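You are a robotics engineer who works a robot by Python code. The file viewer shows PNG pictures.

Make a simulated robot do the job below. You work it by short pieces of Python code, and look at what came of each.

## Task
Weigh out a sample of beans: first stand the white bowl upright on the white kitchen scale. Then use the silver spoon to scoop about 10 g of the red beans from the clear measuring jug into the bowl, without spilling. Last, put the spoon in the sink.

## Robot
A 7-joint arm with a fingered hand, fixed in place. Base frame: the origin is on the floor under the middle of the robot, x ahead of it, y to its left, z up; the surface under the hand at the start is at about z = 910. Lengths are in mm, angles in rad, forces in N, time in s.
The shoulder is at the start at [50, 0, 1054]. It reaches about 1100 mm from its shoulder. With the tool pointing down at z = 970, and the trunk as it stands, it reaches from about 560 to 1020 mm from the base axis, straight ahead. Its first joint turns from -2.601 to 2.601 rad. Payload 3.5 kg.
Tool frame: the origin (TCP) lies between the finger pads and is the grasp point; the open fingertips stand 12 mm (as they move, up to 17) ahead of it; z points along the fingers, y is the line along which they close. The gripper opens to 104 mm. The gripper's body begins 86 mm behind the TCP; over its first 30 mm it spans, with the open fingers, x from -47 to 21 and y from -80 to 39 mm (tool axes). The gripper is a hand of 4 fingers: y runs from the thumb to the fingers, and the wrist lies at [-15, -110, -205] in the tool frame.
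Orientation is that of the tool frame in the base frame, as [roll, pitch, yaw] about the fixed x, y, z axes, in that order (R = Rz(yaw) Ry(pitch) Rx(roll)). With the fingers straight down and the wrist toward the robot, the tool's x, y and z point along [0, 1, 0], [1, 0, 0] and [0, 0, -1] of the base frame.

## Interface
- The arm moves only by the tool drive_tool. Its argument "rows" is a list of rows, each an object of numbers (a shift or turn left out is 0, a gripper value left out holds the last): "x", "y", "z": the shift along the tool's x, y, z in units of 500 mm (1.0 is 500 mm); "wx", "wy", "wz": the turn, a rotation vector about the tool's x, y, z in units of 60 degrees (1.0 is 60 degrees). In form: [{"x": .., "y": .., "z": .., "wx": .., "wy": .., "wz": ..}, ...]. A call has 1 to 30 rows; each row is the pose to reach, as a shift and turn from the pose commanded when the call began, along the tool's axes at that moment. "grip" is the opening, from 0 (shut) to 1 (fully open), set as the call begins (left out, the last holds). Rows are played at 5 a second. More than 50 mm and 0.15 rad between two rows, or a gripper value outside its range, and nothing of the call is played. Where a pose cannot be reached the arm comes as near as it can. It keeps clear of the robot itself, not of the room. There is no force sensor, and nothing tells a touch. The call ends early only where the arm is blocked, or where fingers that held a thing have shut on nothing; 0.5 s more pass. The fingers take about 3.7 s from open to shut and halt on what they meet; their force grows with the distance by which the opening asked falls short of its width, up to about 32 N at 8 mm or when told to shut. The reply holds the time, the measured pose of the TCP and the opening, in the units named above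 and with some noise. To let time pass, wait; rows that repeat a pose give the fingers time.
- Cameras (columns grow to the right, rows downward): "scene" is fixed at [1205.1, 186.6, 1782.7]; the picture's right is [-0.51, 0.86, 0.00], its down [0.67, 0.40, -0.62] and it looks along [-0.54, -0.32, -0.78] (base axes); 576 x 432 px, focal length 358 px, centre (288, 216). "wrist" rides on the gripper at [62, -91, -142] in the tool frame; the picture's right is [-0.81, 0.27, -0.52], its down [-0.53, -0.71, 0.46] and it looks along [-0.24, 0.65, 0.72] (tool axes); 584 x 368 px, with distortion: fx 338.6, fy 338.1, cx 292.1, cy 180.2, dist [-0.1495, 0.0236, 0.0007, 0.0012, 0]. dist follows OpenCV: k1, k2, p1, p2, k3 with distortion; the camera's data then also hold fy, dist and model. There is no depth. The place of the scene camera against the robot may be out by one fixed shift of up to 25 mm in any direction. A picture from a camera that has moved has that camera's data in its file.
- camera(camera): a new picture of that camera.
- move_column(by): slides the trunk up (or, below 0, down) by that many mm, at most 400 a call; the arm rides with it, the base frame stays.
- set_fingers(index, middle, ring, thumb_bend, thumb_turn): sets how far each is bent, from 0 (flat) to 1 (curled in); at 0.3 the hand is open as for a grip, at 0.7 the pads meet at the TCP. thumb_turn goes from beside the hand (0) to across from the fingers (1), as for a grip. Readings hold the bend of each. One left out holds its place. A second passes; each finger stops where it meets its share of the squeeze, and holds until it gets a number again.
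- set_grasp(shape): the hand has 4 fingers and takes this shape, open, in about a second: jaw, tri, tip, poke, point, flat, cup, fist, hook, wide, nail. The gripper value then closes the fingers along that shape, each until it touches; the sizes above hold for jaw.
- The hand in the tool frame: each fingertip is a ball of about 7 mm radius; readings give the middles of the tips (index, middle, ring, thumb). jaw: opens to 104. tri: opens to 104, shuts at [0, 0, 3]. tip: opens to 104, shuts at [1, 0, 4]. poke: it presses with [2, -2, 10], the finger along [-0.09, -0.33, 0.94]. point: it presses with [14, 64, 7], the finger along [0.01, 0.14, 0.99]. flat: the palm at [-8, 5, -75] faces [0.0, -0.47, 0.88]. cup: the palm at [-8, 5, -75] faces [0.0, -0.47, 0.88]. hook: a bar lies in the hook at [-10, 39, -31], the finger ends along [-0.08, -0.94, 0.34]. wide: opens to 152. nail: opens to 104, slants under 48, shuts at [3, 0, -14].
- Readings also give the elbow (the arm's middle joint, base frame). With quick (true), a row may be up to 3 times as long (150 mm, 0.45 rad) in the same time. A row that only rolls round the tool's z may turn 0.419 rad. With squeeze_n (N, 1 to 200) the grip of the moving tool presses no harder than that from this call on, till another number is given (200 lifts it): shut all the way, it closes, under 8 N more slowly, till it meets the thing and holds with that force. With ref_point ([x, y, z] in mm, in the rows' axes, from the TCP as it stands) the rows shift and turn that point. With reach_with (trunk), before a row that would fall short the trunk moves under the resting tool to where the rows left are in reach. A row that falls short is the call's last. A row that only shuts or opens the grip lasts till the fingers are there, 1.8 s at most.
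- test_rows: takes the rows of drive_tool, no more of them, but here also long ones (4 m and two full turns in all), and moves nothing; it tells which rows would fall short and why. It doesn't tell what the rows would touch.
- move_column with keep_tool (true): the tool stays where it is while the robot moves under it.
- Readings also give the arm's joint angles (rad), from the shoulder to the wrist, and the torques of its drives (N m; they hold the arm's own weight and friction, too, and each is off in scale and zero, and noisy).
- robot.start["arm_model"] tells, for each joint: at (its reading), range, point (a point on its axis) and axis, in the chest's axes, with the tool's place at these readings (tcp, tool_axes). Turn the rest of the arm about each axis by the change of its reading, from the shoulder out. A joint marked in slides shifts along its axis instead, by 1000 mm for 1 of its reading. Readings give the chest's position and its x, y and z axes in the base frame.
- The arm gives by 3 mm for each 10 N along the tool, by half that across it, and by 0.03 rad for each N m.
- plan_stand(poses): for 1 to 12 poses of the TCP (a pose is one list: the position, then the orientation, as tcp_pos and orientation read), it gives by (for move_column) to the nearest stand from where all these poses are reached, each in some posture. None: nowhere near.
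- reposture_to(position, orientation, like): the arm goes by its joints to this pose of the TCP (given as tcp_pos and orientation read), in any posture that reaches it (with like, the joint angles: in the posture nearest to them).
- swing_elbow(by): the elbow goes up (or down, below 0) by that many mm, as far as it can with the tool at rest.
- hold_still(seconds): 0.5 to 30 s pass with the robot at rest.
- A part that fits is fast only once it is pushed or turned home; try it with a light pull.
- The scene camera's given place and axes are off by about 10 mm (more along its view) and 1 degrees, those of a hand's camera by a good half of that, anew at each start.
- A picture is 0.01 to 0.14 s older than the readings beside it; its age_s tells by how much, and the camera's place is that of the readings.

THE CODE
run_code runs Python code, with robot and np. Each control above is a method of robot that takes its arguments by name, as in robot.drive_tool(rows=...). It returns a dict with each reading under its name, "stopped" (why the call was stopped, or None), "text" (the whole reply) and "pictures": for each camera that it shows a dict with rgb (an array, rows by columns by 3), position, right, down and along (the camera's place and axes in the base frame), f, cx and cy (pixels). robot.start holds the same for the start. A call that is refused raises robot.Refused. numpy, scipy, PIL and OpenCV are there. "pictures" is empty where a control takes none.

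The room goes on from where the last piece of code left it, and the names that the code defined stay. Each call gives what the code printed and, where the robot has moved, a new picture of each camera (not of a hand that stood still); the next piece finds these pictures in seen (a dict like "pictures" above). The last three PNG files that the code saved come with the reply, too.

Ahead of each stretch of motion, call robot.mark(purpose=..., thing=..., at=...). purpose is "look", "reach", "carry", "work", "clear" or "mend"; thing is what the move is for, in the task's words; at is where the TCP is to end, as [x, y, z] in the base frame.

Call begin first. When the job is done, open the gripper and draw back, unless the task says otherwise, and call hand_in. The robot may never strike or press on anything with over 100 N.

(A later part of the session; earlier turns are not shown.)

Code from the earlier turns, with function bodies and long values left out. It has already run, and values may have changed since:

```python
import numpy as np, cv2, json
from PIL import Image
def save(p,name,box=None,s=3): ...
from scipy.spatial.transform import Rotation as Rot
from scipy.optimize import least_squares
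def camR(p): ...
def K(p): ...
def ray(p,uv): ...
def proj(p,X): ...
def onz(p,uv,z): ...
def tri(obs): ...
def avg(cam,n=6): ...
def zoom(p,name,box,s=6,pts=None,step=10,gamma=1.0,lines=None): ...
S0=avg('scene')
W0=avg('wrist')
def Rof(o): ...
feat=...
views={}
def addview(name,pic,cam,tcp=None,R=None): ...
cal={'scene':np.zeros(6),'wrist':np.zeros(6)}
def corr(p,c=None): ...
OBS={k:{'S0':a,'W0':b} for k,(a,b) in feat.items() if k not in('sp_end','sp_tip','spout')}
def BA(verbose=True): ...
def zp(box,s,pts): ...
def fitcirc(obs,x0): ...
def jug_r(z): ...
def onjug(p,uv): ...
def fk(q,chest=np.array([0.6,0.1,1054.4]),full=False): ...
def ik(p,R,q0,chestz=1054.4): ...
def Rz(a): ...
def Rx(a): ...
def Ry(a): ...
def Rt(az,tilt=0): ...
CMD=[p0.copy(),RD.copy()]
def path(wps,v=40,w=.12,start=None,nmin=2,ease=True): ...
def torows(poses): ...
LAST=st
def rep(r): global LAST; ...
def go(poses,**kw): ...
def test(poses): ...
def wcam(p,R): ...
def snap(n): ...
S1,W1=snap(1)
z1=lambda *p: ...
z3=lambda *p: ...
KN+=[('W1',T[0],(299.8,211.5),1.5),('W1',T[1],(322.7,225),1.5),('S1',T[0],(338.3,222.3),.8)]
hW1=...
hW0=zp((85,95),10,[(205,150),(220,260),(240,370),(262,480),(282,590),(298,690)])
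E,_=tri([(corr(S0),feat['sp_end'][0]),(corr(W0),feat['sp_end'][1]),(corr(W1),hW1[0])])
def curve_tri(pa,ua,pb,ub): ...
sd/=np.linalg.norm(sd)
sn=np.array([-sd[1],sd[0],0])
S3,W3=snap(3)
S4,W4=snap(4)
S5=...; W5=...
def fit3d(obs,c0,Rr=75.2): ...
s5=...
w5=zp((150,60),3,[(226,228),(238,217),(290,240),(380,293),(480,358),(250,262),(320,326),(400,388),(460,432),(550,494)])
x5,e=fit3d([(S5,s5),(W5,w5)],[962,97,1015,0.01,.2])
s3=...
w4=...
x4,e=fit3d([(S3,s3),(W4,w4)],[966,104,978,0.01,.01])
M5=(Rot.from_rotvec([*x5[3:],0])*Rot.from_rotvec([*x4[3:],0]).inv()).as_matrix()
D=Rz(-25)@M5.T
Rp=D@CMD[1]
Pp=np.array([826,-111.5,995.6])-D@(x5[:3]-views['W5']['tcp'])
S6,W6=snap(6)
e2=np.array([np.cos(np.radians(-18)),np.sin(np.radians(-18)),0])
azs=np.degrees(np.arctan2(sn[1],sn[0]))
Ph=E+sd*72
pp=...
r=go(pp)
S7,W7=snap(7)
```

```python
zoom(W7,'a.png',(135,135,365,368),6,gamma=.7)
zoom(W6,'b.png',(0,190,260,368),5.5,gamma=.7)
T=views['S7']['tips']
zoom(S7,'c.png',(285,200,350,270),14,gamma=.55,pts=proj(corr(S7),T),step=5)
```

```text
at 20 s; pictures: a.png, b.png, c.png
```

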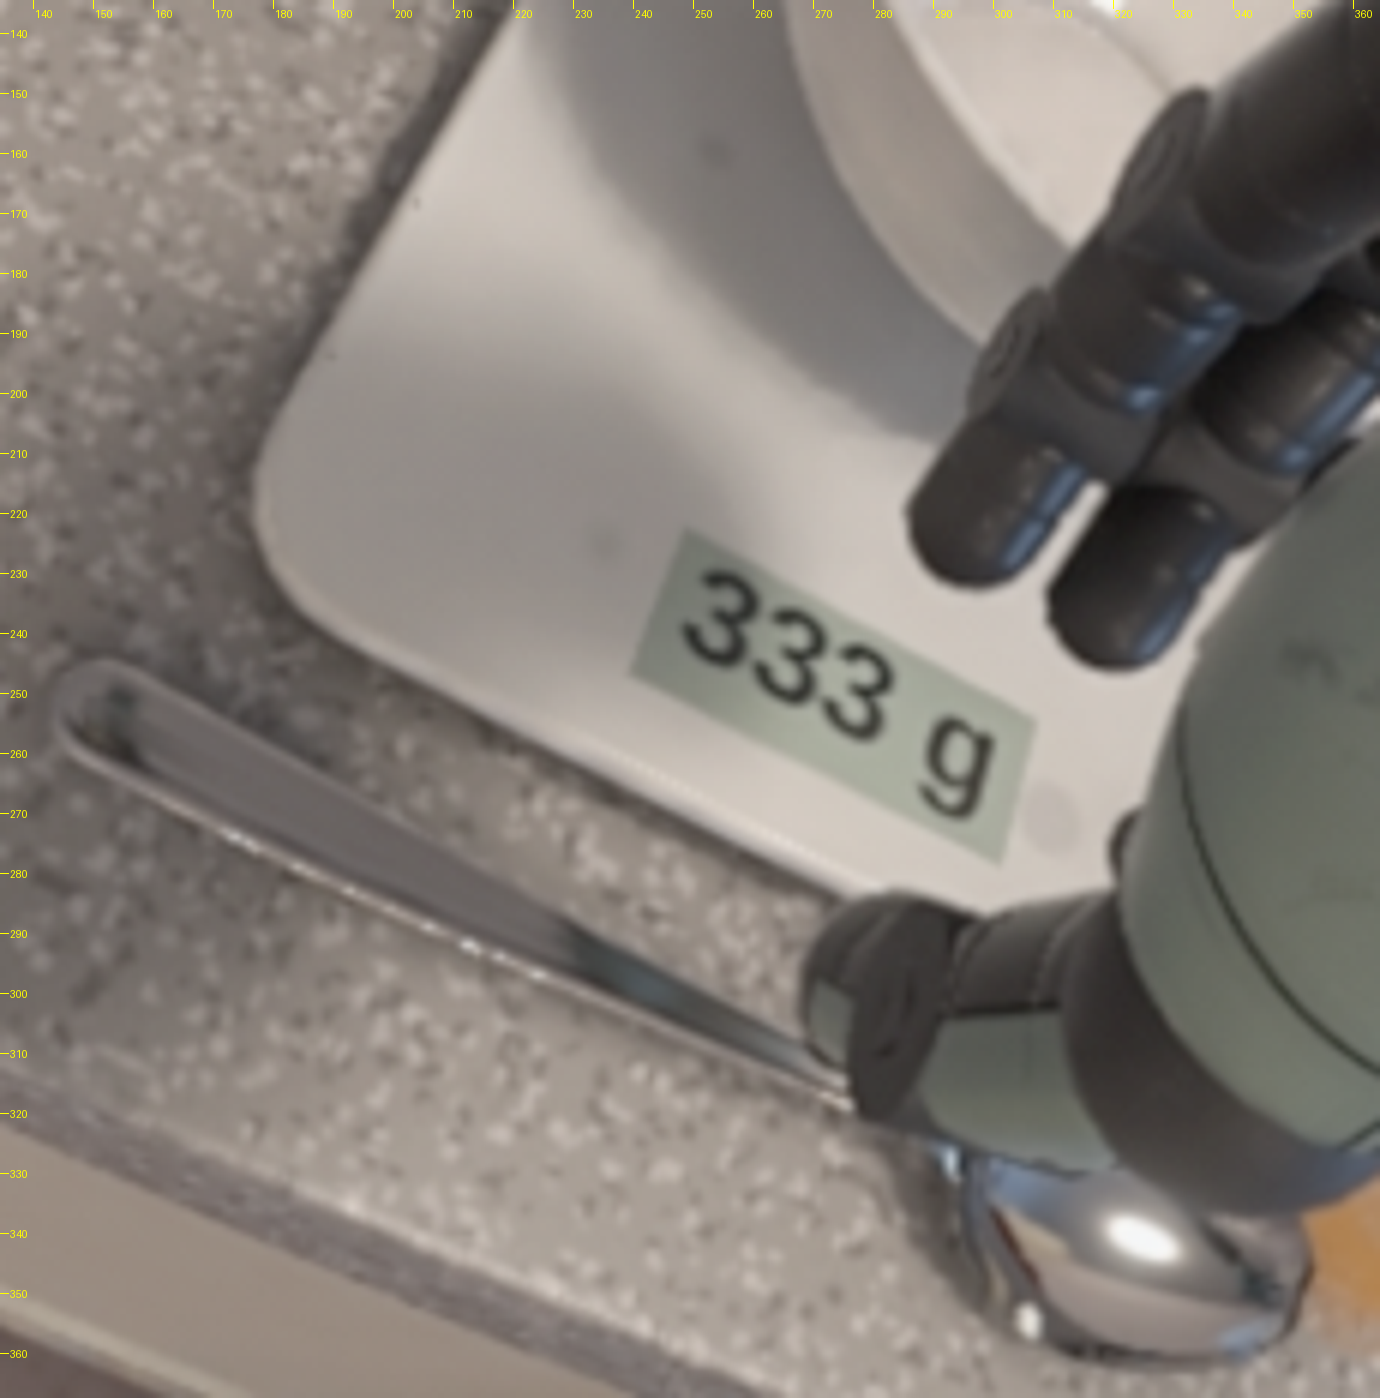

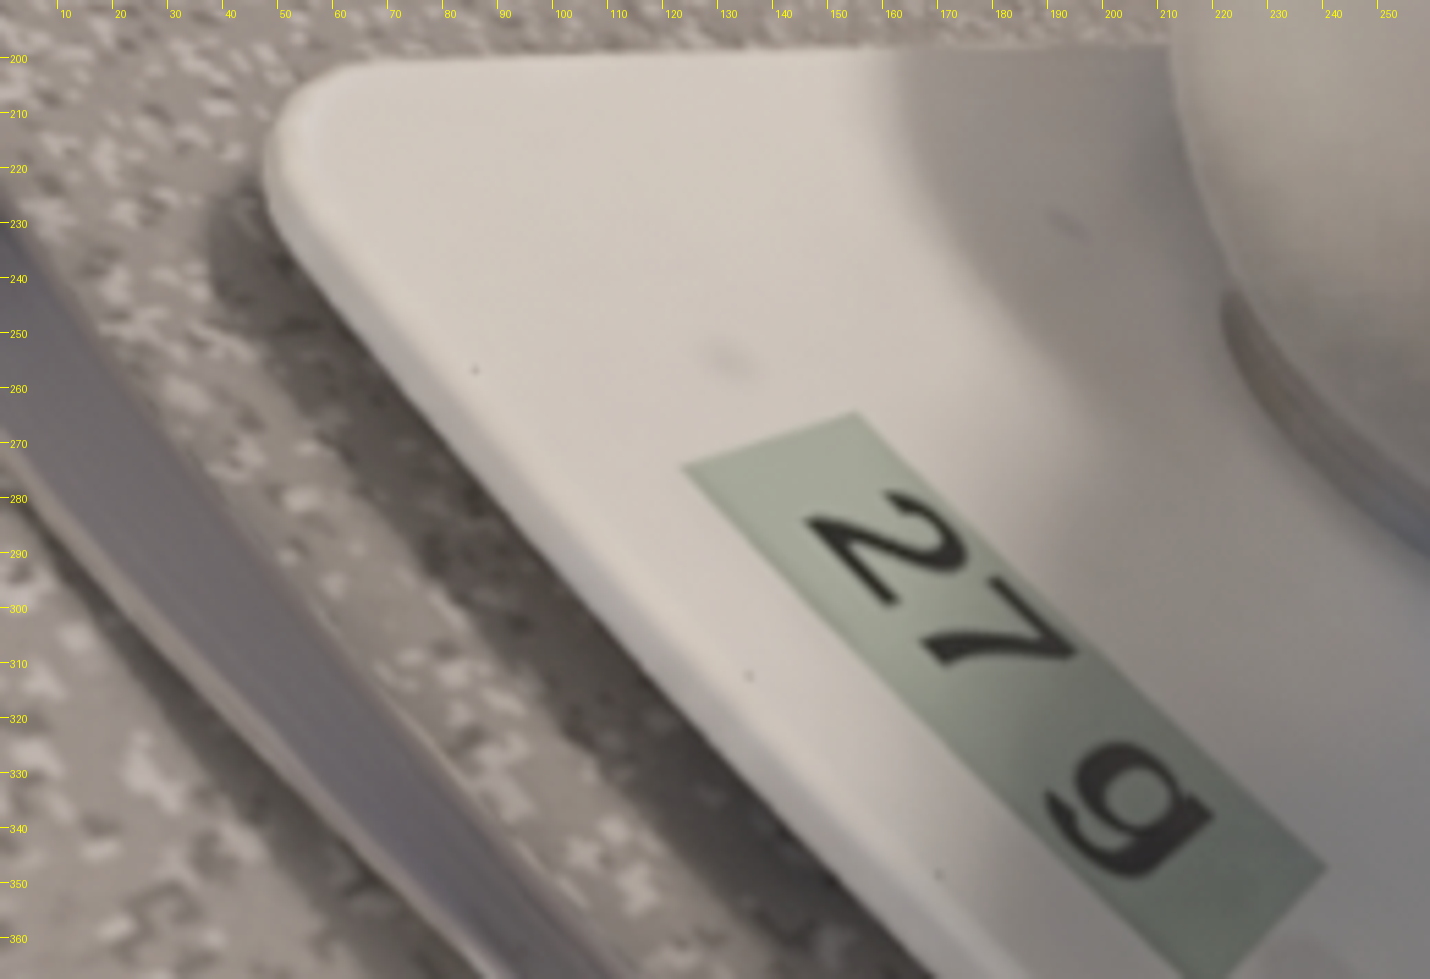

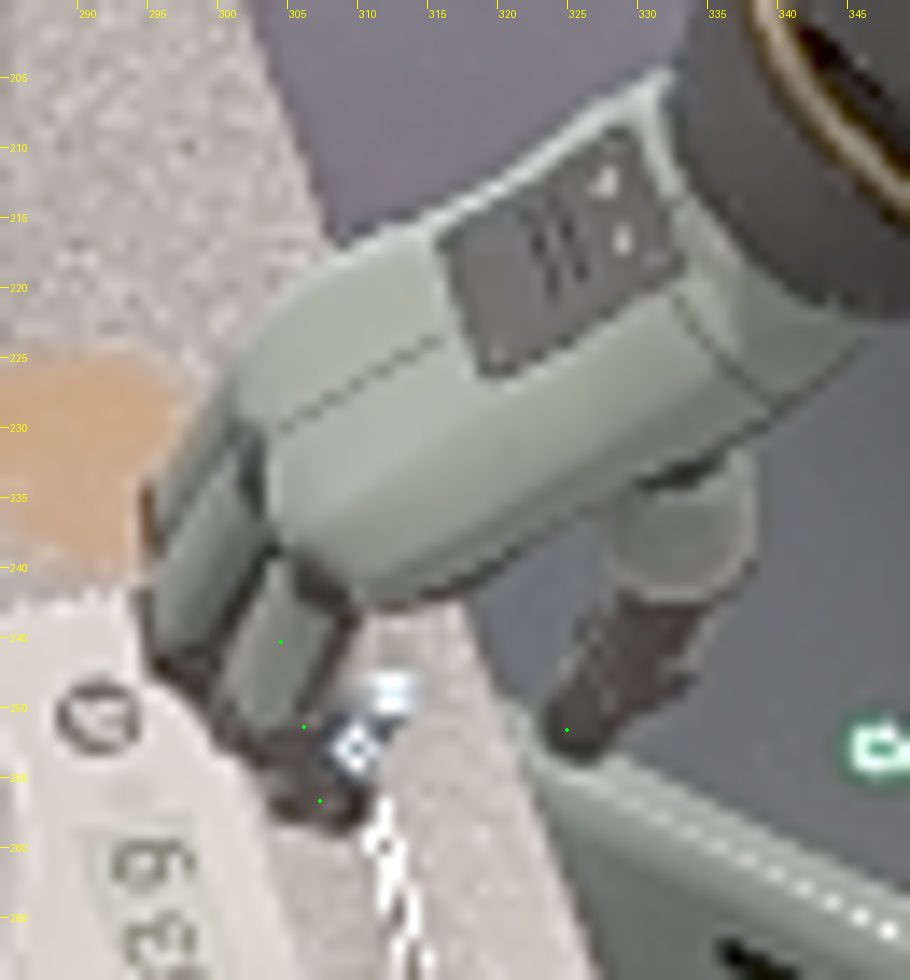

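```python
z7=lambda *p: tuple(zp((135,135),6,[p])[0])
z6=lambda *p: tuple(zp((0,190),5.5,[p])[0])
zf=lambda *p: tuple(zp((0,0),2.5,[p])[0])
for k,p in {'d3':(627,673),'d4':(688,526),'d1':(1038,719),'d2':(1002,868),'spot':(713,153),'spot2':(605,543)}.items(): OBS[k]['W7']=z7(*p)
for k,p in {'d3':(678,466),'d4':(857,410),'d1':(1329,867),'spot':(1067,225),'spot2':(728,361)}.items(): OBS[k]['W6']=z6(*p)
for k,p in {'kw1':(544,78),'kw2':(522,65),'kw3':(418,238),'kw4':(394,217),'sock2':(862,264),'sock3':(800,345)}.items(): OBS[k]['W6']=zf(*p)
OBS['stain']['W7']=zf(935,842)
OBS['corner']['W2']=zf(299,224);OBS['corner']['W3']=zf(167,236)
OBS['ban2']={'S0':(152.5,251.3),'W7':zf(1024,237),'W6':zf(1037,786)}
KN+=[('W7',T[0],z7(975,521),1.5),('W7',T[1],z7(1115,604),1.5),('S7',T[0],(308.2,256.5),.7),('S7',T[3],(325.8,251.4),.7)]
PT=BA()
print()
# finger joints in the tool frame
def intool(v,uv,x):
    d=views[v];p=corr(d['pic']);o=d['R'].T@(p['position']-d['tcp']);r=d['R'].T@ray(p,uv);return (o+r*(x-o[0])/r[0]).round(1)
def tool(v,X): return ((np.array(X)-views[v]['tcp'])@views[v]['R']).round(1)
for x in(12,14,16):
    print(x,'32: DIP',intool('W7',z7(1007,350),x),'PIP',intool('W7',z7(1157,162),x+1),'thumbIP',intool('W7',z7(890,1010),x-4))
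    print(x,'shut: DIP',intool('W4',(295,215),x),'PIP',intool('W4',(320,182),x+1),'thumbIP',intool('W4',(291.5,274.5),x-4))
print('thumbIP',tool('W7',tri([(corr(W7),z7(890,1010)),(corr(S7),(330.5,249))])[0]))
```

```text
{'scene': array([11.699,  3.068,  1.742,  0.004,  0.   , -0.002]), 'wrist': array([-3.416, -5.054, -2.771,  0.011,  0.001,  0.005])} 74.38750329252784
T [714.451 -80.894 928.52 ] {'S0': [-0.1, -0.0], 'W0': [-0.0, -0.0]}
spot [839.35  -60.43  927.006] {'S0': [-0.1, 0.1], 'W0': [-0.2, -0.2], 'W7': [-0.1, 0.0], 'W6': [0.1, 0.1]}
spot2 [784.292 -16.755 926.957] {'S0': [-0.2, 0.2], 'W0': [-0.0, -0.1], 'W1': [0.7, 0.3], 'W7': [-0.8, 0.4], 'W6': [0.1, -0.1]}
0 [762.737 -36.325 926.188] {'S0': [-0.0, 0.2], 'W0': [-0.2, 0.0], 'W1': [0.1, 0.0]}
ban [ 855.167 -375.262  929.031] {'S0': [0.1, 0.1], 'W0': [0.1, 0.0]}
logo [ 878.381 -165.071  926.971] {'S0': [-0.1, -0.1], 'W0': [-0.1, -0.0]}
stain [ 647.919 -118.364  910.161] {'S0': [1.4, 0.2], 'W0': [-2.7, 0.6], 'W7': [0.2, -2.0]}
d1 [740.974 -71.179 927.659] {'S0': [-0.4, 0.2], 'W0': [0.1, -0.1], 'W1': [0.7, -0.1], 'W7': [-0.4, 0.8], 'W6': [0.1, -0.0]}
d2 [724.403 -54.802 927.574] {'S0': [-0.2, -0.0], 'W0': [-0.2, -0.1], 'W1': [0.9, 0.1], 'W7': [-0.4, 0.1]}
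sock1 [1157.56  -388.517 1121.692] {'S0': [0.0, 0.0], 'W0': [0.1, 0.0]}
sock2 [1216.646 -330.917 1121.584] {'S0': [0.1, 0.1], 'W0': [0.2, -0.4], 'W1': [-0.1, 0.1], 'W6': [0.1, 0.2]}
sock3 [1214.802 -329.384 1039.992] {'S0': [0.3, 0.3], 'W0': [0.3, -0.9], 'W6': [0.3, 0.6]}
d3 [766.763 -12.707 927.141] {'W0': [-0.1, -0.5], 'W1': [0.7, -0.0], 'W7': [-0.5, 0.2], 'W6': [0.1, 0.1]}
d4 [783.306 -29.32  927.584] {'W0': [0.2, -0.1], 'W1': [0.8, 0.1], 'W7': [-0.8, 0.4], 'W6': [0.1, -0.0]}
corner [975.953 298.643 907.684] {'S0': [0.1, -0.0], 'W1': [0.3, 0.3], 'W2': [-0.6, -0.7], 'W3': [0.3, 0.2]}
kw1 [1122.128  -39.46  1069.943] {'S0': [-0.3, -0.3], 'W1': [-0.1, -0.0], 'W6': [-0.2, -0.1]}
kw2 [1140.204  -28.386 1070.002] {'S0': [0.0, 0.0], 'W1': [0.0, -0.0], 'W6': [0.0, 0.0]}
kw3 [1115.616  -31.33   960.703] {'S0': [-0.3, -0.1], 'W1': [-0.0, 0.4], 'W0': [0.0, -0.0], 'W6': [-0.2, -0.3]}
kw4 [1134.935  -17.307  960.733] {'S0': [0.4, 0.3], 'W1': [0.1, 0.0], 'W6': [0.2, 0.1]}
ban2 [ 905.407 -441.041  901.954] {'S0': [-0.4, -2.0], 'W7': [0.4, 16.5], 'W6': [-11.3, -0.5]}
S0 [-0.   0.5];S0 [ 0.2 -0.5];S0 [ 0.4 -0.2];S0 [-0.5  0.1];W0 [-0.6 -0.9];W0 [-0.3 -1.1];W0 [-0.8 -0.4];W1 [ 0.4 -1.4];W1 [-0.2 -1.4];S1 [ 0.6 -0.6];W7 [ 0.9 -2.1];W7 [-1.2 -0.1];S7 [ 0.  -0.1];S7 [ 0.  -0.1];
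12 32: DIP [12.  32.9 -6.8] PIP [ 13.   41.8 -29. ] thumbIP [  8.  -34.4 -16.8]
12 shut: DIP [12.  16.5 -7.2] PIP [ 13.   27.2 -27.6] thumbIP [  8.  -20.4 -16.6]
14 32: DIP [ 14.   28.4 -11.8] PIP [ 15.   36.9 -33.3] thumbIP [ 10.  -36.2 -21.2]
14 shut: DIP [ 14.   12.6 -12.2] PIP [ 15.   22.9 -32. ] thumbIP [ 10.  -22.7 -21. ]
16 32: DIP [ 16.   24.  -16.9] PIP [ 17.   32.  -37.7] thumbIP [ 12.  -38.1 -25.6]
16 shut: DIP [ 16.    8.8 -17.3] PIP [ 17.   18.6 -36.4] thumbIP [ 12.  -25.1 -25.4]
thumbIP [  6.5 -33.1 -14.1]
at 20 s; pictures: none, as the robot has not moved
```

```python
OBS.pop('ban2');OBS.pop('stain');ZP={}
PT=BA(False)
def ortho(p,z,s_rng=(-120,220),n_rng=(-50,140),res=.5,O=None):
    O=E if O is None else O
    s=np.arange(*s_rng,res);n=np.arange(*n_rng,res);SS,NN=np.meshgrid(s,n)
    X=O*[1,1,0]+SS[...,None]*sd+NN[...,None]*sn+[0,0,z]
    q=corr(p);c=(X-q['position'])@camR(q);x=c[...,0]/c[...,2];y=c[...,1]/c[...,2]
    k1,k2,p1,p2,_=q.get('dist',np.zeros(5));r2=x*x+y*y;f=1+k1*r2+k2*r2*r2
    u=q['f']*(x*f+2*p1*x*y+p2*(r2+2*x*x))+q['cx'];v=q.get('fy',q['f'])*(y*f+p1*(r2+2*y*y)+2*p2*x*y)+q['cy']
    u[(c[...,2]<=0)|(r2>2.2)]=-10
    return cv2.remap(p['rgb'],u.astype('f4'),v.astype('f4'),cv2.INTER_CUBIC),X
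ims={v:ortho(views[v]['pic'],910)[0] for v in('W0','W1','W6','W7')};XX=ortho(W7,910)[1]
Image.fromarray(np.vstack([np.hstack([ims['W0'][::-1],ims['W1'][::-1]]),np.hstack([ims['W6'][::-1],ims['W7'][::-1]])])).save('a.png')
def hp(a):
    g=a.astype('f4').mean(2);return cv2.GaussianBlur(g,(0,0),1.5)-cv2.GaussianBlur(g,(0,0),6)
H={v:hp(a) for v,a in ims.items()}
for s,n,hs,hn in [(-40,20,16,16),(-70,60,16,16),(-40,70,16,16),(-90,0,16,16),(60,-22,25,9),(100,-22,20,9),(10,-22,20,9),(-40,120,14,14),(-90,110,14,14),(5,10,14,3.5),(-15,20,9,9)]:
    i=int((n+50)*2);j=int((s+120)*2);a=int(hn*2);b=int(hs*2);t=H['W7'][i-a:i+a+1,j-b:j+b+1];o={'W7':tuple(proj(corr(W7),XX[i,j]))};msg=''
    for v in('W0','W1','W6'):
        m=cv2.matchTemplate(H[v][i-a-10:i+a+11,j-b-10:j+b+11],t,cv2.TM_CCOEFF_NORMED);m=cv2.resize(m,None,fx=5,fy=5,interpolation=cv2.INTER_CUBIC)
        y,x=np.unravel_index(m.argmax(),m.shape);ds=((x-2)/5-10)/2;dn=((y-2)/5-10)/2;msg+=f' {v} {m.max():.2f} {ds:.1f} {dn:.1f};'
        if m.max()>.5:o[v]=tuple(proj(corr(views[v]['pic']),XX[i,j]+ds*sd+dn*sn))
    print(s,n,msg)
    if len(o)>1:OBS[f'c{s}_{n}']=o
PT=BA()
```

```text
{'scene': array([11.965,  1.451,  1.791,  0.002, -0.   , -0.002]), 'wrist': array([-3.552, -5.007, -3.126,  0.011,  0.002,  0.004])} 18.21288100201372
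-40 20  W0 0.81 0.7 -0.2; W1 0.95 -0.3 -1.4; W6 0.10 -0.1 5.2;
-70 60  W0 0.65 0.7 0.0; W1 0.86 -0.4 -1.3; W6 0.66 1.6 -1.3;
-40 70  W0 0.79 0.6 0.1; W1 0.90 -0.4 -1.2; W6 0.99 1.3 -1.4;
-90 0  W0 0.69 0.6 0.3; W1 0.82 -0.3 -1.3; W6 0.00 -5.2 -5.2;
60 -22  W0 0.87 1.4 -0.2; W1 0.99 0.3 -1.7; W6 0.12 -1.1 2.0;
100 -22  W0 0.90 1.4 -0.3; W1 0.96 0.3 -1.8; W6 0.07 -5.2 5.2;
10 -22  W0 0.85 1.1 -0.3; W1 0.98 0.1 -1.7; W6 0.04 5.2 5.2;
-40 120  W0 0.83 0.3 0.1; W1 0.86 -0.7 -0.9; W6 0.96 1.2 -1.7;
-90 110  W0 0.68 0.0 0.2; W1 0.68 -0.7 -0.8; W6 0.95 1.3 -1.6;
5 10  W0 0.49 -3.1 3.3; W1 0.50 -4.6 2.7; W6 0.38 -5.2 3.6;
-15 20  W0 0.85 0.8 -0.3; W1 0.95 -0.2 -1.5; W6 0.42 1.6 -0.8;
{'scene': array([11.623,  1.633,  2.02 ,  0.003,  0.   , -0.003]), 'wrist': array([-3.457, -4.189, -3.921,  0.01 ,  0.001,  0.004])} 23.176769399147464
T [713.659 -81.18  927.269] {'S0': [-0.0, -0.0], 'W0': [-0.0, -0.0]}
spot [838.809 -60.645 925.906] {'S0': [-0.0, 0.1], 'W0': [-0.1, -0.2], 'W7': [0.0, 0.0], 'W6': [0.1, 0.1]}
spot2 [783.473 -16.835 925.932] {'S0': [-0.1, 0.2], 'W0': [-0.1, -0.1], 'W1': [0.1, 0.2], 'W7': [-0.6, 0.3], 'W6': [0.3, -0.1]}
0 [761.738 -36.826 925.554] {'S0': [-0.0, -0.0], 'W0': [-0.0, 0.0], 'W1': [-0.0, -0.0]}
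ban [ 854.819 -376.259  927.814] {'S0': [0.0, 0.0], 'W0': [0.0, 0.0]}
logo [ 877.929 -165.532  925.836] {'S0': [-0.1, -0.1], 'W0': [-0.1, -0.0]}
d1 [740.067 -71.541 926.613] {'S0': [-0.4, 0.1], 'W0': [0.1, -0.1], 'W1': [0.1, -0.2], 'W7': [-0.4, 0.5], 'W6': [0.2, -0.0]}
d2 [723.25  -55.081 926.639] {'S0': [-0.1, -0.2], 'W0': [-0.3, -0.0], 'W1': [0.4, 0.1], 'W7': [-0.2, -0.0]}
sock1 [1157.399 -389.096 1121.232] {'S0': [0.0, 0.0], 'W0': [0.0, 0.0]}
sock2 [1216.475 -331.577 1121.126] {'S0': [0.0, -0.0], 'W0': [0.2, -0.4], 'W1': [-0.4, 0.1], 'W6': [0.2, 0.1]}
sock3 [1214.732 -330.066 1039.199] {'S0': [0.3, 0.3], 'W0': [0.3, -0.9], 'W6': [0.3, 0.6]}
d3 [765.808 -12.724 926.173] {'W0': [-0.2, -0.5], 'W1': [0.1, -0.1], 'W7': [-0.3, 0.1], 'W6': [0.2, 0.2]}
d4 [782.442 -29.422 926.587] {'W0': [0.1, -0.1], 'W1': [0.3, -0.0], 'W7': [-0.7, 0.4], 'W6': [0.2, 0.0]}
corner [975.386 298.75  906.717] {'S0': [-0.0, -0.0], 'W1': [0.3, 0.3], 'W2': [-0.8, -0.7], 'W3': [0.3, 0.2]}
kw1 [1121.848  -39.689 1069.306] {'S0': [-0.3, -0.2], 'W1': [-0.3, -0.0], 'W6': [-0.0, -0.1]}
kw2 [1139.919  -28.607 1069.358] {'S0': [0.0, 0.1], 'W1': [-0.2, -0.0], 'W6': [0.2, 0.0]}
kw3 [1115.353  -31.55   959.787] {'S0': [-0.4, -0.1], 'W1': [-0.3, 0.4], 'W0': [0.1, -0.0], 'W6': [-0.1, -0.3]}
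kw4 [1134.728  -17.562  959.821] {'S0': [0.4, 0.3], 'W1': [-0.1, 0.0], 'W6': [0.4, 0.1]}
c-40_20 [829.448  68.038 907.921] {'W7': [-0.1, 0.1], 'W0': [0.0, -0.2], 'W1': [0.3, 0.2]}
c-70_60 [879.2    59.088 907.695] {'W7': [-0.2, 0.1], 'W0': [0.0, -0.2], 'W1': [0.2, 0.2], 'W6': [0.0, -0.0]}
c-40_70 [863.844  31.168 907.795] {'W7': [-0.2, 0.1], 'W0': [-0.0, -0.1], 'W1': [0.2, 0.2], 'W6': [0.1, -0.0]}
c-90_0 [852.995 117.092 907.417] {'W7': [-0.1, -0.1], 'W0': [-0.2, -0.1], 'W1': [0.1, 0.2]}
c60_-22 [726.754  30.209 907.492] {'W7': [-0.2, 0.1], 'W0': [-0.0, -0.1], 'W1': [0.3, 0.1]}
c100_-22 [697.16    2.803 907.635] {'W7': [-0.2, 0.1], 'W0': [-0.0, -0.1], 'W1': [0.4, 0.1]}
c10_-22 [763.728  64.639 907.555] {'W7': [-0.2, 0.1], 'W0': [0.0, -0.1], 'W1': [0.3, 0.2]}
c-40_120 [898.105  -5.637 907.891] {'W7': [-0.3, 0.1], 'W0': [0.0, -0.0], 'W1': [0.1, 0.3], 'W6': [0.1, -0.1]}
c-90_110 [928.122  36.071 907.948] {'W7': [-0.3, 0.1], 'W0': [-0.0, -0.0], 'W1': [0.0, 0.2], 'W6': [0.2, -0.1]}
c-15_20 [810.957  50.891 907.932] {'W7': [-0.2, 0.1], 'W0': [0.1, -0.2], 'W1': [0.3, 0.2]}
S0 [0.  0.5];S0 [ 0.3 -0.5];S0 [ 0.5 -0.2];S0 [-0.3  0. ];W0 [-0.7 -2.4];W0 [-0.4 -2.6];W0 [-1.1 -2. ];W1 [ 0.3 -3.2];W1 [-0.4 -3.2];S1 [ 0.7 -0.5];W7 [ 0.9 -4. ];W7 [-1.3 -2. ];S7 [0. 0.];S7 [ 0.  -0.1];
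at 20 s; pictures: a.png
```

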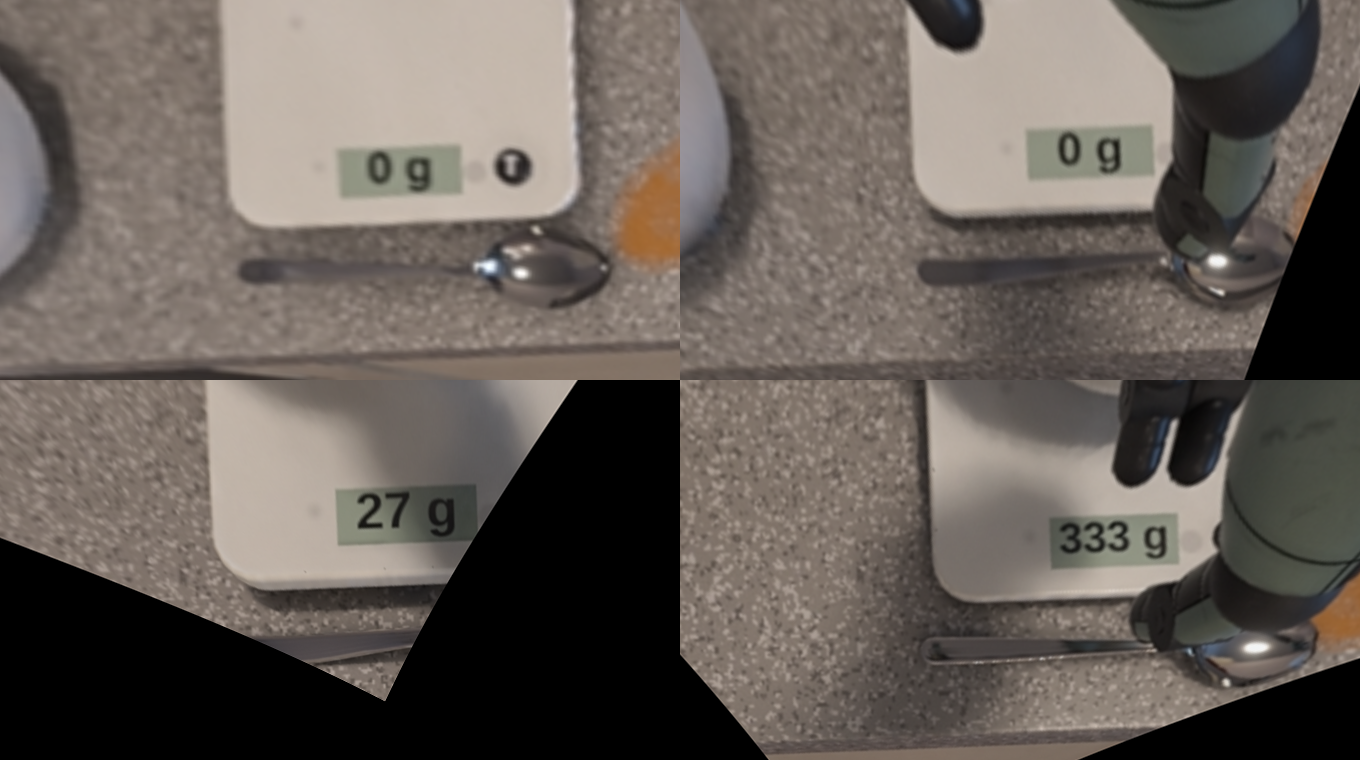

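```python
DP={}
def corr(p,c=None,dp=None):
    if c is None: c=cal['wrist' if 'dist' in p else 'scene']
    q=dict(p);R=camR(p)
    q['position']=p['position']+R@c[:3]
    R2=R@Rot.from_rotvec(c[3:]).as_matrix()
    if dp is None: dp=p.get('dp')
    if dp is not None:
        q['position']=q['position']+dp[:3];R2=Rot.from_rotvec(dp[3:]).as_matrix()@R2
    q['right'],q['down'],q['along']=R2.T
    return q
def BA2():
    keys=[k for k in OBS if len(OBS[k])>1]
    X0=[tri([(corr(views[v]['pic']),uv) for v,uv in OBS[k].items()])[0] for k in keys]
    byv={v:[(i,OBS[k][v]) for i,k in enumerate(keys) if v in OBS[k]] for v in views}
    wv=[v for v in views if v[0]=='W' and byv[v]];m=12+6*len(wv)
    def res(x):
        c={'scene':x[:6],'wrist':x[6:12]};X=x[m:].reshape(-1,3);dp=dict(zip(wv,x[12:m].reshape(-1,6)))
        r=[x[:3]/14,x[3:6]/.015,x[6:9]/5,x[9:12]/.009,(x[12:m].reshape(-1,6)/[.8,.8,.8,.002,.002,.002]).ravel()]
        for v,l in byv.items():
            if l: r.append(((np.atleast_2d(proj(corr(views[v]['pic'],c[views[v]['cam']],dp.get(v)),X[[i for i,_ in l]]))-np.array([u for _,u in l]))/.35).ravel())
        for v,P,uv,s in KN: r.append((proj(corr(views[v]['pic'],c[views[v]['cam']],np.zeros(6)),P)-uv)/s)
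        return np.concatenate(r)
    o=least_squares(res,np.r_[cal['scene'],cal['wrist'],np.zeros(m-12),np.ravel(X0)],x_scale='jac',loss='soft_l1',max_nfev=25)
    cal['scene']=o.x[:6];cal['wrist']=o.x[6:12]
    for v,d in zip(wv,o.x[12:m].reshape(-1,6)): views[v]['pic']['dp']=d;print(v,d)
    print(cal,o.cost)
    return dict(zip(keys,o.x[m:].reshape(-1,3)))
PT=BA2()
ZT=np.mean([X[2] for k,X in PT.items() if k[0]=='c' and k!='corner']);ZS=np.mean([PT[k][2] for k in('spot','spot2','logo')]);print(ZT,ZS)
E,_=tri([(corr(S0),feat['sp_end'][0]),(corr(W0),feat['sp_end'][1]),(corr(W1),hW1[0]),(corr(W7),z7(55,690))]);print('end',E,_)
Tp,_=tri([(corr(S0),feat['sp_tip'][0]),(corr(W0),feat['sp_tip'][1])]);print('tip',Tp,_)
sd=(Tp-E)*[1,1,0];print(np.linalg.norm(sd));sd/=np.linalg.norm(sd);sn=np.array([-sd[1],sd[0],0])
def snz(X): X=np.atleast_2d(X);return np.c_[(X-E)@sd,(X-E)@sn,X[:,2]-ZT].round(1)
far7=zp((135,135),6,[(200,708),(300,762),(400,822),(500,882),(600,938),(700,990),(790,1036)])
near7=zp((135,135),6,[(200,830),(300,878),(400,922),(500,965),(600,1008),(700,1050),(800,1093)])
far6=zp((0,190),5.5,[(0,180),(100,330),(200,470),(300,600),(400,725),(500,845),(610,975)])
near6=zp((0,190),5.5,[(0,478),(100,590),(200,695),(300,797),(400,895),(480,975)])
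print('far\n',snz(curve_tri(W7,far7,W6,far6)));print('near\n',snz(curve_tri(W7,near7,W6,near6)))
print('mid\n',snz(curve_tri(W1,hW1,W0,hW0)))
se7=zp((135,135),6,[(400,672),(500,724),(600,774),(700,823),(800,872)])
se6=zp((0,190),5.5,[(300,272),(400,392),(500,510),(600,625),(700,735),(800,840),(900,945)])
print('scale edge\n',snz(curve_tri(W7,se7,W6,se6)))
print('tcp',snz(views['W7']['tcp']+W7['dp'][:3]),snz(LAST['tcp_pos']),snz(CMD[0]))
rim0=zp((85,95),10,[(250,795),(215,870),(215,950),(260,1040),(330,1105),(385,1118),(440,1085),(480,980),(482,880),(440,800),(395,770)])
print('spoon bowl',snz(onz(corr(W0),rim0,ZT+11)))
```

```text
W0 [-0.198  0.25   0.235 -0.    -0.001  0.   ]
W1 [ 0.676 -0.39   0.073 -0.     0.     0.   ]
W2 [-0.095  0.316  0.104  0.    -0.     0.001]
W3 [ 0.09  -0.312 -0.166 -0.     0.    -0.001]
W6 [-0.091 -0.181  0.054  0.    -0.    -0.001]
W7 [-0.697  0.598 -0.11   0.001  0.    -0.001]
{'scene': array([10.714,  0.334,  2.252,  0.001,  0.002, -0.004]), 'wrist': array([-3.481, -6.333, -4.349,  0.008,  0.   ,  0.004])} 17.484402541672566
909.0316073244446 927.2098767523661
end [788.141  53.468 912.29 ] [0.4, 0.3, 0.3, 0.8]
tip [649.473 -75.277 922.412] [0.4, 0.4]
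189.2199268002407
far
 [[ 15.7   5.9   4.9]
 [ 29.7   5.9   5.3]
 [ 44.    4.5   7.5]
 [ 58.4   2.9   9.9]
 [ 72.7   1.9  11.6]
 [ 87.3   1.6  12.6]
 [100.7   1.3  13.4]]
near
 [[ 23.4  -5.6  -1.2]
 [ 36.8  -6.1   2.1]
 [ 50.   -5.9   4.7]
 [ 63.3  -5.6   7.2]
 [ 76.7  -5.5   9.8]
 [ 90.2  -5.3  12.2]
 [103.9  -5.3  14.8]]
mid
 [[ -0.1   0.3   3.3]
 [  5.5   0.7   1.3]
 [ 20.9   0.8   1.6]
 [ 36.4   0.6   3. ]
 [ 53.3   0.4   4.6]
 [ 68.9   0.1   6.7]
 [ 83.3  -0.1   8.3]
 [ 96.7  -0.4  10.4]
 [109.3  -0.8  12.4]
 [120.   -1.1  14.3]]
scale edge
 [[34.8 20.  12.4]
 [49.2 20.4 12.6]
 [64.  21.1 12.5]
 [79.2 22.  12.3]
 [94.9 22.8 12.2]]
tcp [[ 70.7  -0.9 107.1]] [[ 72.6   0.2 107.1]] [[ 72.  -2. 106.]]
spoon bowl [[133.8 -10.4  11. ]
 [145.8 -17.2  11. ]
 [158.8 -19.2  11. ]
 [173.9 -15.3  11. ]
 [185.5  -7.3  11. ]
 [188.6   0.   11. ]
 [184.5   8.7  11. ]
 [168.3  17.7  11. ]
 [151.6  21.1  11. ]
 [137.3  17.3  11. ]
 [131.5  11.5  11. ]]
at 20 s; pictures: none, as the robot has not moved
```

```python
def SNZ(s,n,h): return E*[1,1,0]+s*sd+n*sn+[0,0,ZT+h]
azs=np.degrees(np.arctan2(sn[1],sn[0]));Rs=Rt(azs,2)
robot.mark(purpose='reach',thing='silver spoon',at=SNZ(68,-8,11).round().tolist())
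r=robot.set_grasp(shape='tri');rep(r)
r=go(path([(SNZ(70,-6,80),Rs),(SNZ(69,-5,32),Rs)],v=6.5),grip=0.21)
S8,W8=snap(8)
print(snz(views['W8']['tips']),snz(views['W8']['tcp']),snz(LAST['tcp_pos']))
hl=np.array([SNZ(s,0,np.interp(s,[0,6,21,36,53,69,83,97,109,120],[3,1.3,1.6,3,4.6,6.7,8.3,10.4,12.4,14.3])) for s in range(0,121,10)])
zoom(W8,'a.png',(100,100,500,368),3.7,gamma=.7,pts=proj(corr(W8),np.r_[hl,[PT[k] for k in('d1','d2','d3','d4')],views['W8']['tips']]))
zoom(S8,'b.png',(280,220,360,305),11,gamma=.7,pts=proj(corr(S8),views['W8']['tips']))
```

```text
t 21.1 stopped None tcp [735.2, 3.7, 1016.3] err [ 1.2 -2.3  1.3] [-0.1   0.06 -0.02] grip 98.6 
 q [-0.124, 1.843, 0.113, 0.113, -0.515, -1.447, 0.906] tau [0.57, 18.71, 11.23, 4.07, -0.42, 0.65, 0.19] chest 1053.4 
 tips [[9.3, 57.8, 2.5], [-8.9, 58.7, 4.7], [-25.1, -6.7, -51.4], [0.4, -58.9, 2.0]] bend [0.3, 0.31, 0.92, 0.34, 0.98]
t 24.3 stopped None tcp [735.2, 9.9, 943.0] err [ 1.  -0.3  2. ] [-0.08 -0.23 -0.02] grip 20.6 
 q [-0.145, 1.717, 0.103, 0.103, -0.565, -1.326, 0.995] tau [0.33, 18.84, 6.13, 1.22, -0.58, 0.72, 0.25] chest 1053.4 
 tips [[8.4, 17.3, 4.3], [-8.3, 17.4, 3.8], [-24.7, -7.2, -54.9], [0.0, -18.0, 2.5]] bend [0.62, 0.61, 0.95, 0.62, 1.0]
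[[ 57.4  12.9  28.4]
 [ 74.1  13.   28.9]
 [ 90.6 -13.8  86.6]
 [ 65.8 -22.4  28.8]] [[65.8 -4.5 32. ]] [[68.4 -4.1 34. ]]
at 24 s; pictures: scene, wrist, a.png, b.png
```

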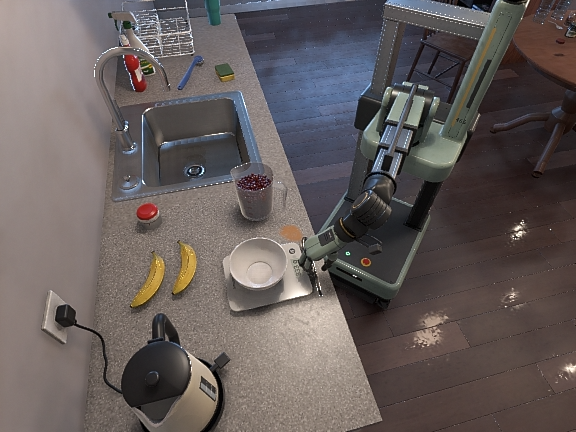

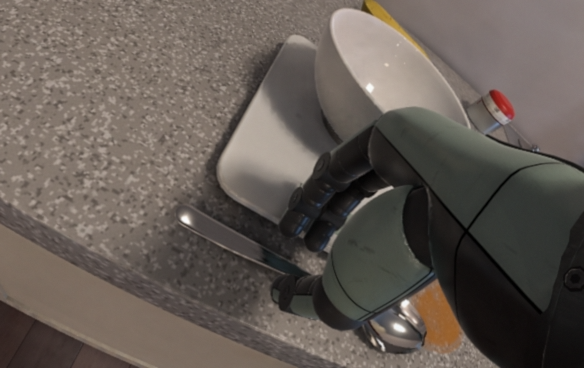

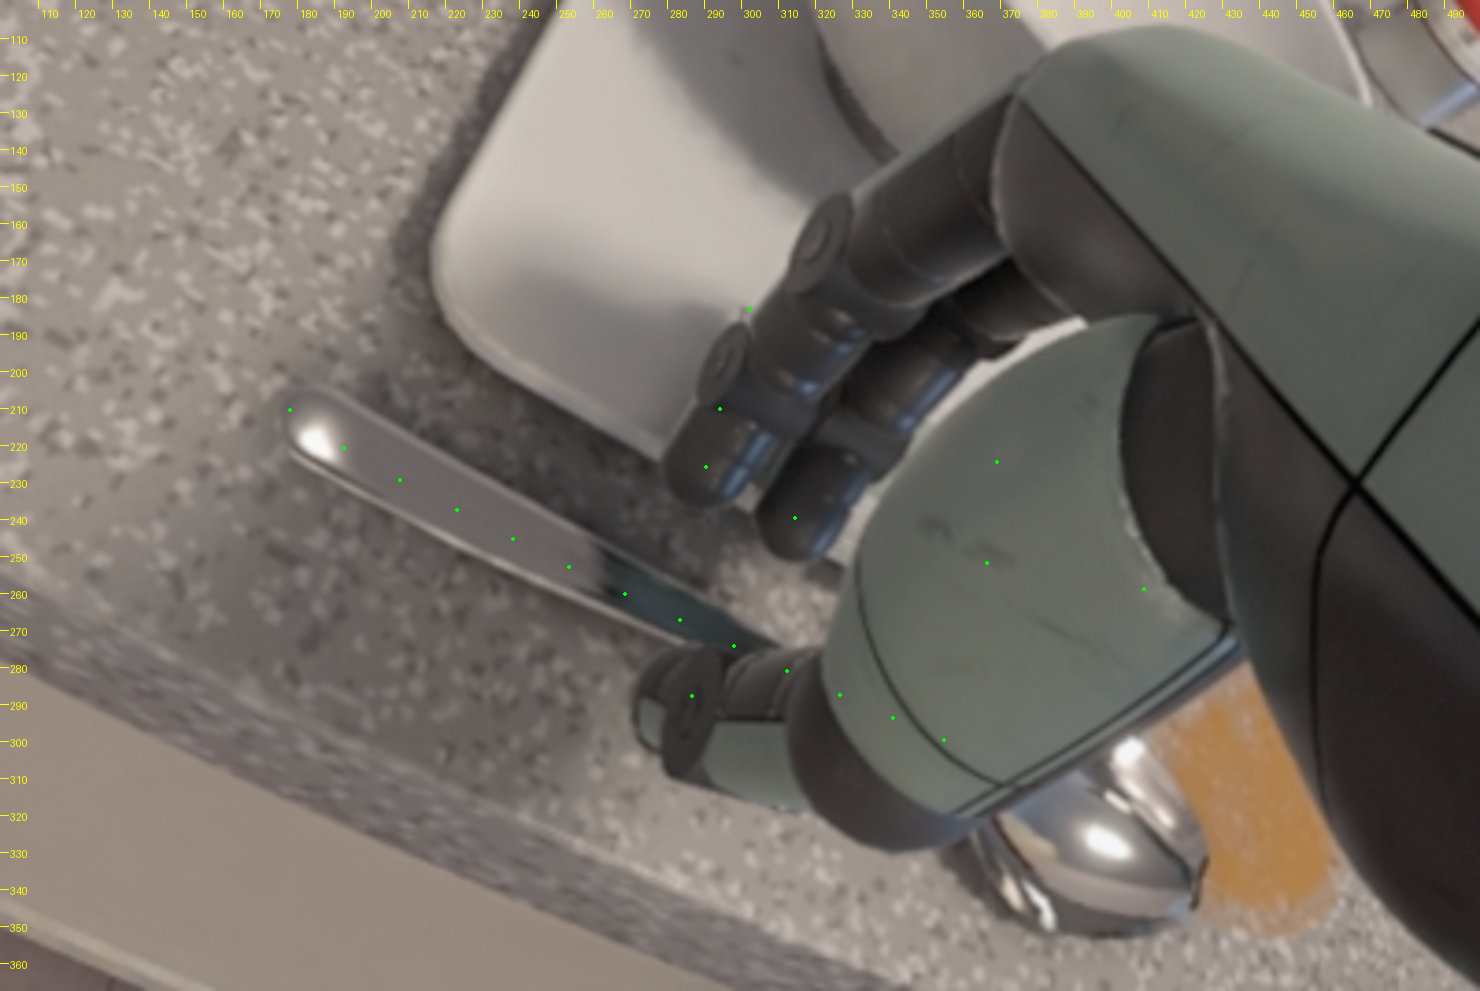

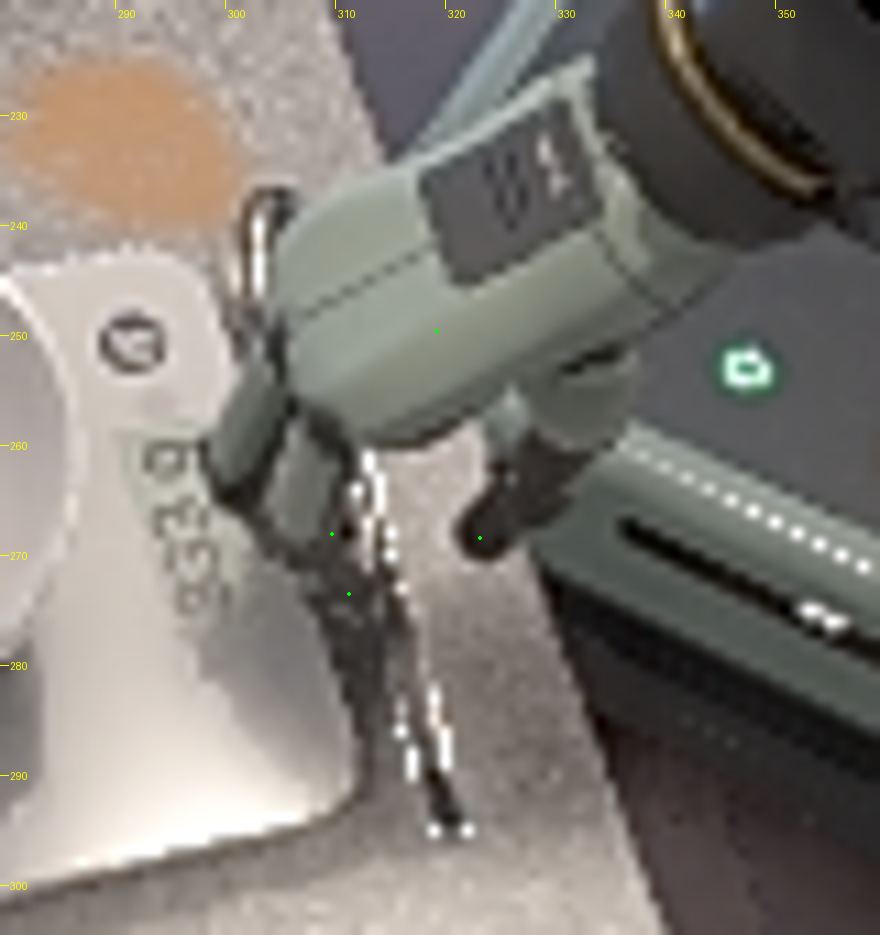

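```python
r=go(path([(SNZ(71,-6,21),Rs),(SNZ(73,-7.3,10),Rs)],v=6))
S9,W9=snap(9)
print(snz(views['W9']['tips']),snz(views['W9']['tcp']),snz(LAST['tcp_pos']))
zoom(W9,'a.png',(100,100,500,368),3.7,gamma=.6,pts=proj(corr(W9),np.r_[hl,[PT[k] for k in('d1','d2','d3','d4')],views['W9']['tips']]))
zoom(S9,'b.png',(280,220,360,305),11,gamma=.7,pts=proj(corr(S9),views['W9']['tips']))
def relpose(W,ref=W7,pats=[(-40,20,16,16),(-70,60,16,16),(-40,70,16,16),(-90,0,16,16),(10,-22,20,9),(-40,120,14,14),(-15,20,9,9),(-40,-20,16,12)]):
    a,XX=ortho(ref,ZT);Ha=hp(a);Hb=hp(ortho(W,ZT)[0]);X=[];U=[]
    for s,n,hs,hn in pats:
        i=int((n+50)*2);j=int((s+120)*2);a=int(hn*2);b=int(hs*2);t=Ha[i-a:i+a+1,j-b:j+b+1]
        m=cv2.matchTemplate(Hb[i-a-10:i+a+11,j-b-10:j+b+11],t,cv2.TM_CCOEFF_NORMED);m=cv2.resize(m,None,fx=5,fy=5,interpolation=cv2.INTER_CUBIC)
        y,x=np.unravel_index(m.argmax(),m.shape);ds=((x-2)/5-10)/2;dn=((y-2)/5-10)/2
        if m.max()>.6:X.append(XX[i,j]);U.append(proj(corr(W),XX[i,j]+ds*sd+dn*sn))
    o=least_squares(lambda d:np.r_[(proj(corr(W,None,d),X)-U).ravel()/.3,d[3:]/.002],np.zeros(6),x_scale='jac')
    return len(X),np.array([o.x[:3]@sd,o.x[:3]@sn,o.x[2]]).round(1),o.x[3:],o.cost
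print(relpose(W8),relpose(W9))
```

```text
t 26.1 stopped None tcp [729.6, 11.0, 927.8] err [-0.1  1.9  8.8] [-0.99 -0.76  0.04] grip 20.9 
 q [-0.148, 1.691, 0.099, 0.099, -0.583, -1.299, 1.018] tau [1.06, 9.9, 4.99, 1.57, 0.3, -0.6, 0.24] chest 1053.8 
 tips [[8.4, 17.3, 4.3], [-9.7, 15.5, 3.1], [-24.7, -7.2, -54.9], [0.0, -18.0, 2.5]] bend [0.62, 0.65, 0.95, 0.62, 1.0]
[[ 61.7  10.4  14.9]
 [ 79.8   8.5  16. ]
 [ 95.  -17.4  72.6]
 [ 70.2 -25.   14.7]] [[70.2 -7.1 18.2]] [[71.8 -8.7 18.8]]
(8, array([ 1. , -0.5,  0.8]), array([0.   , 0.001, 0.001]), np.float64(2.3457766576986105)) (7, array([ 0.7, -1. , -0.1]), array([ 0.001,  0.   , -0.001]), np.float64(0.974303418129179))
at 26 s; pictures: scene, wrist, a.png, b.png
```

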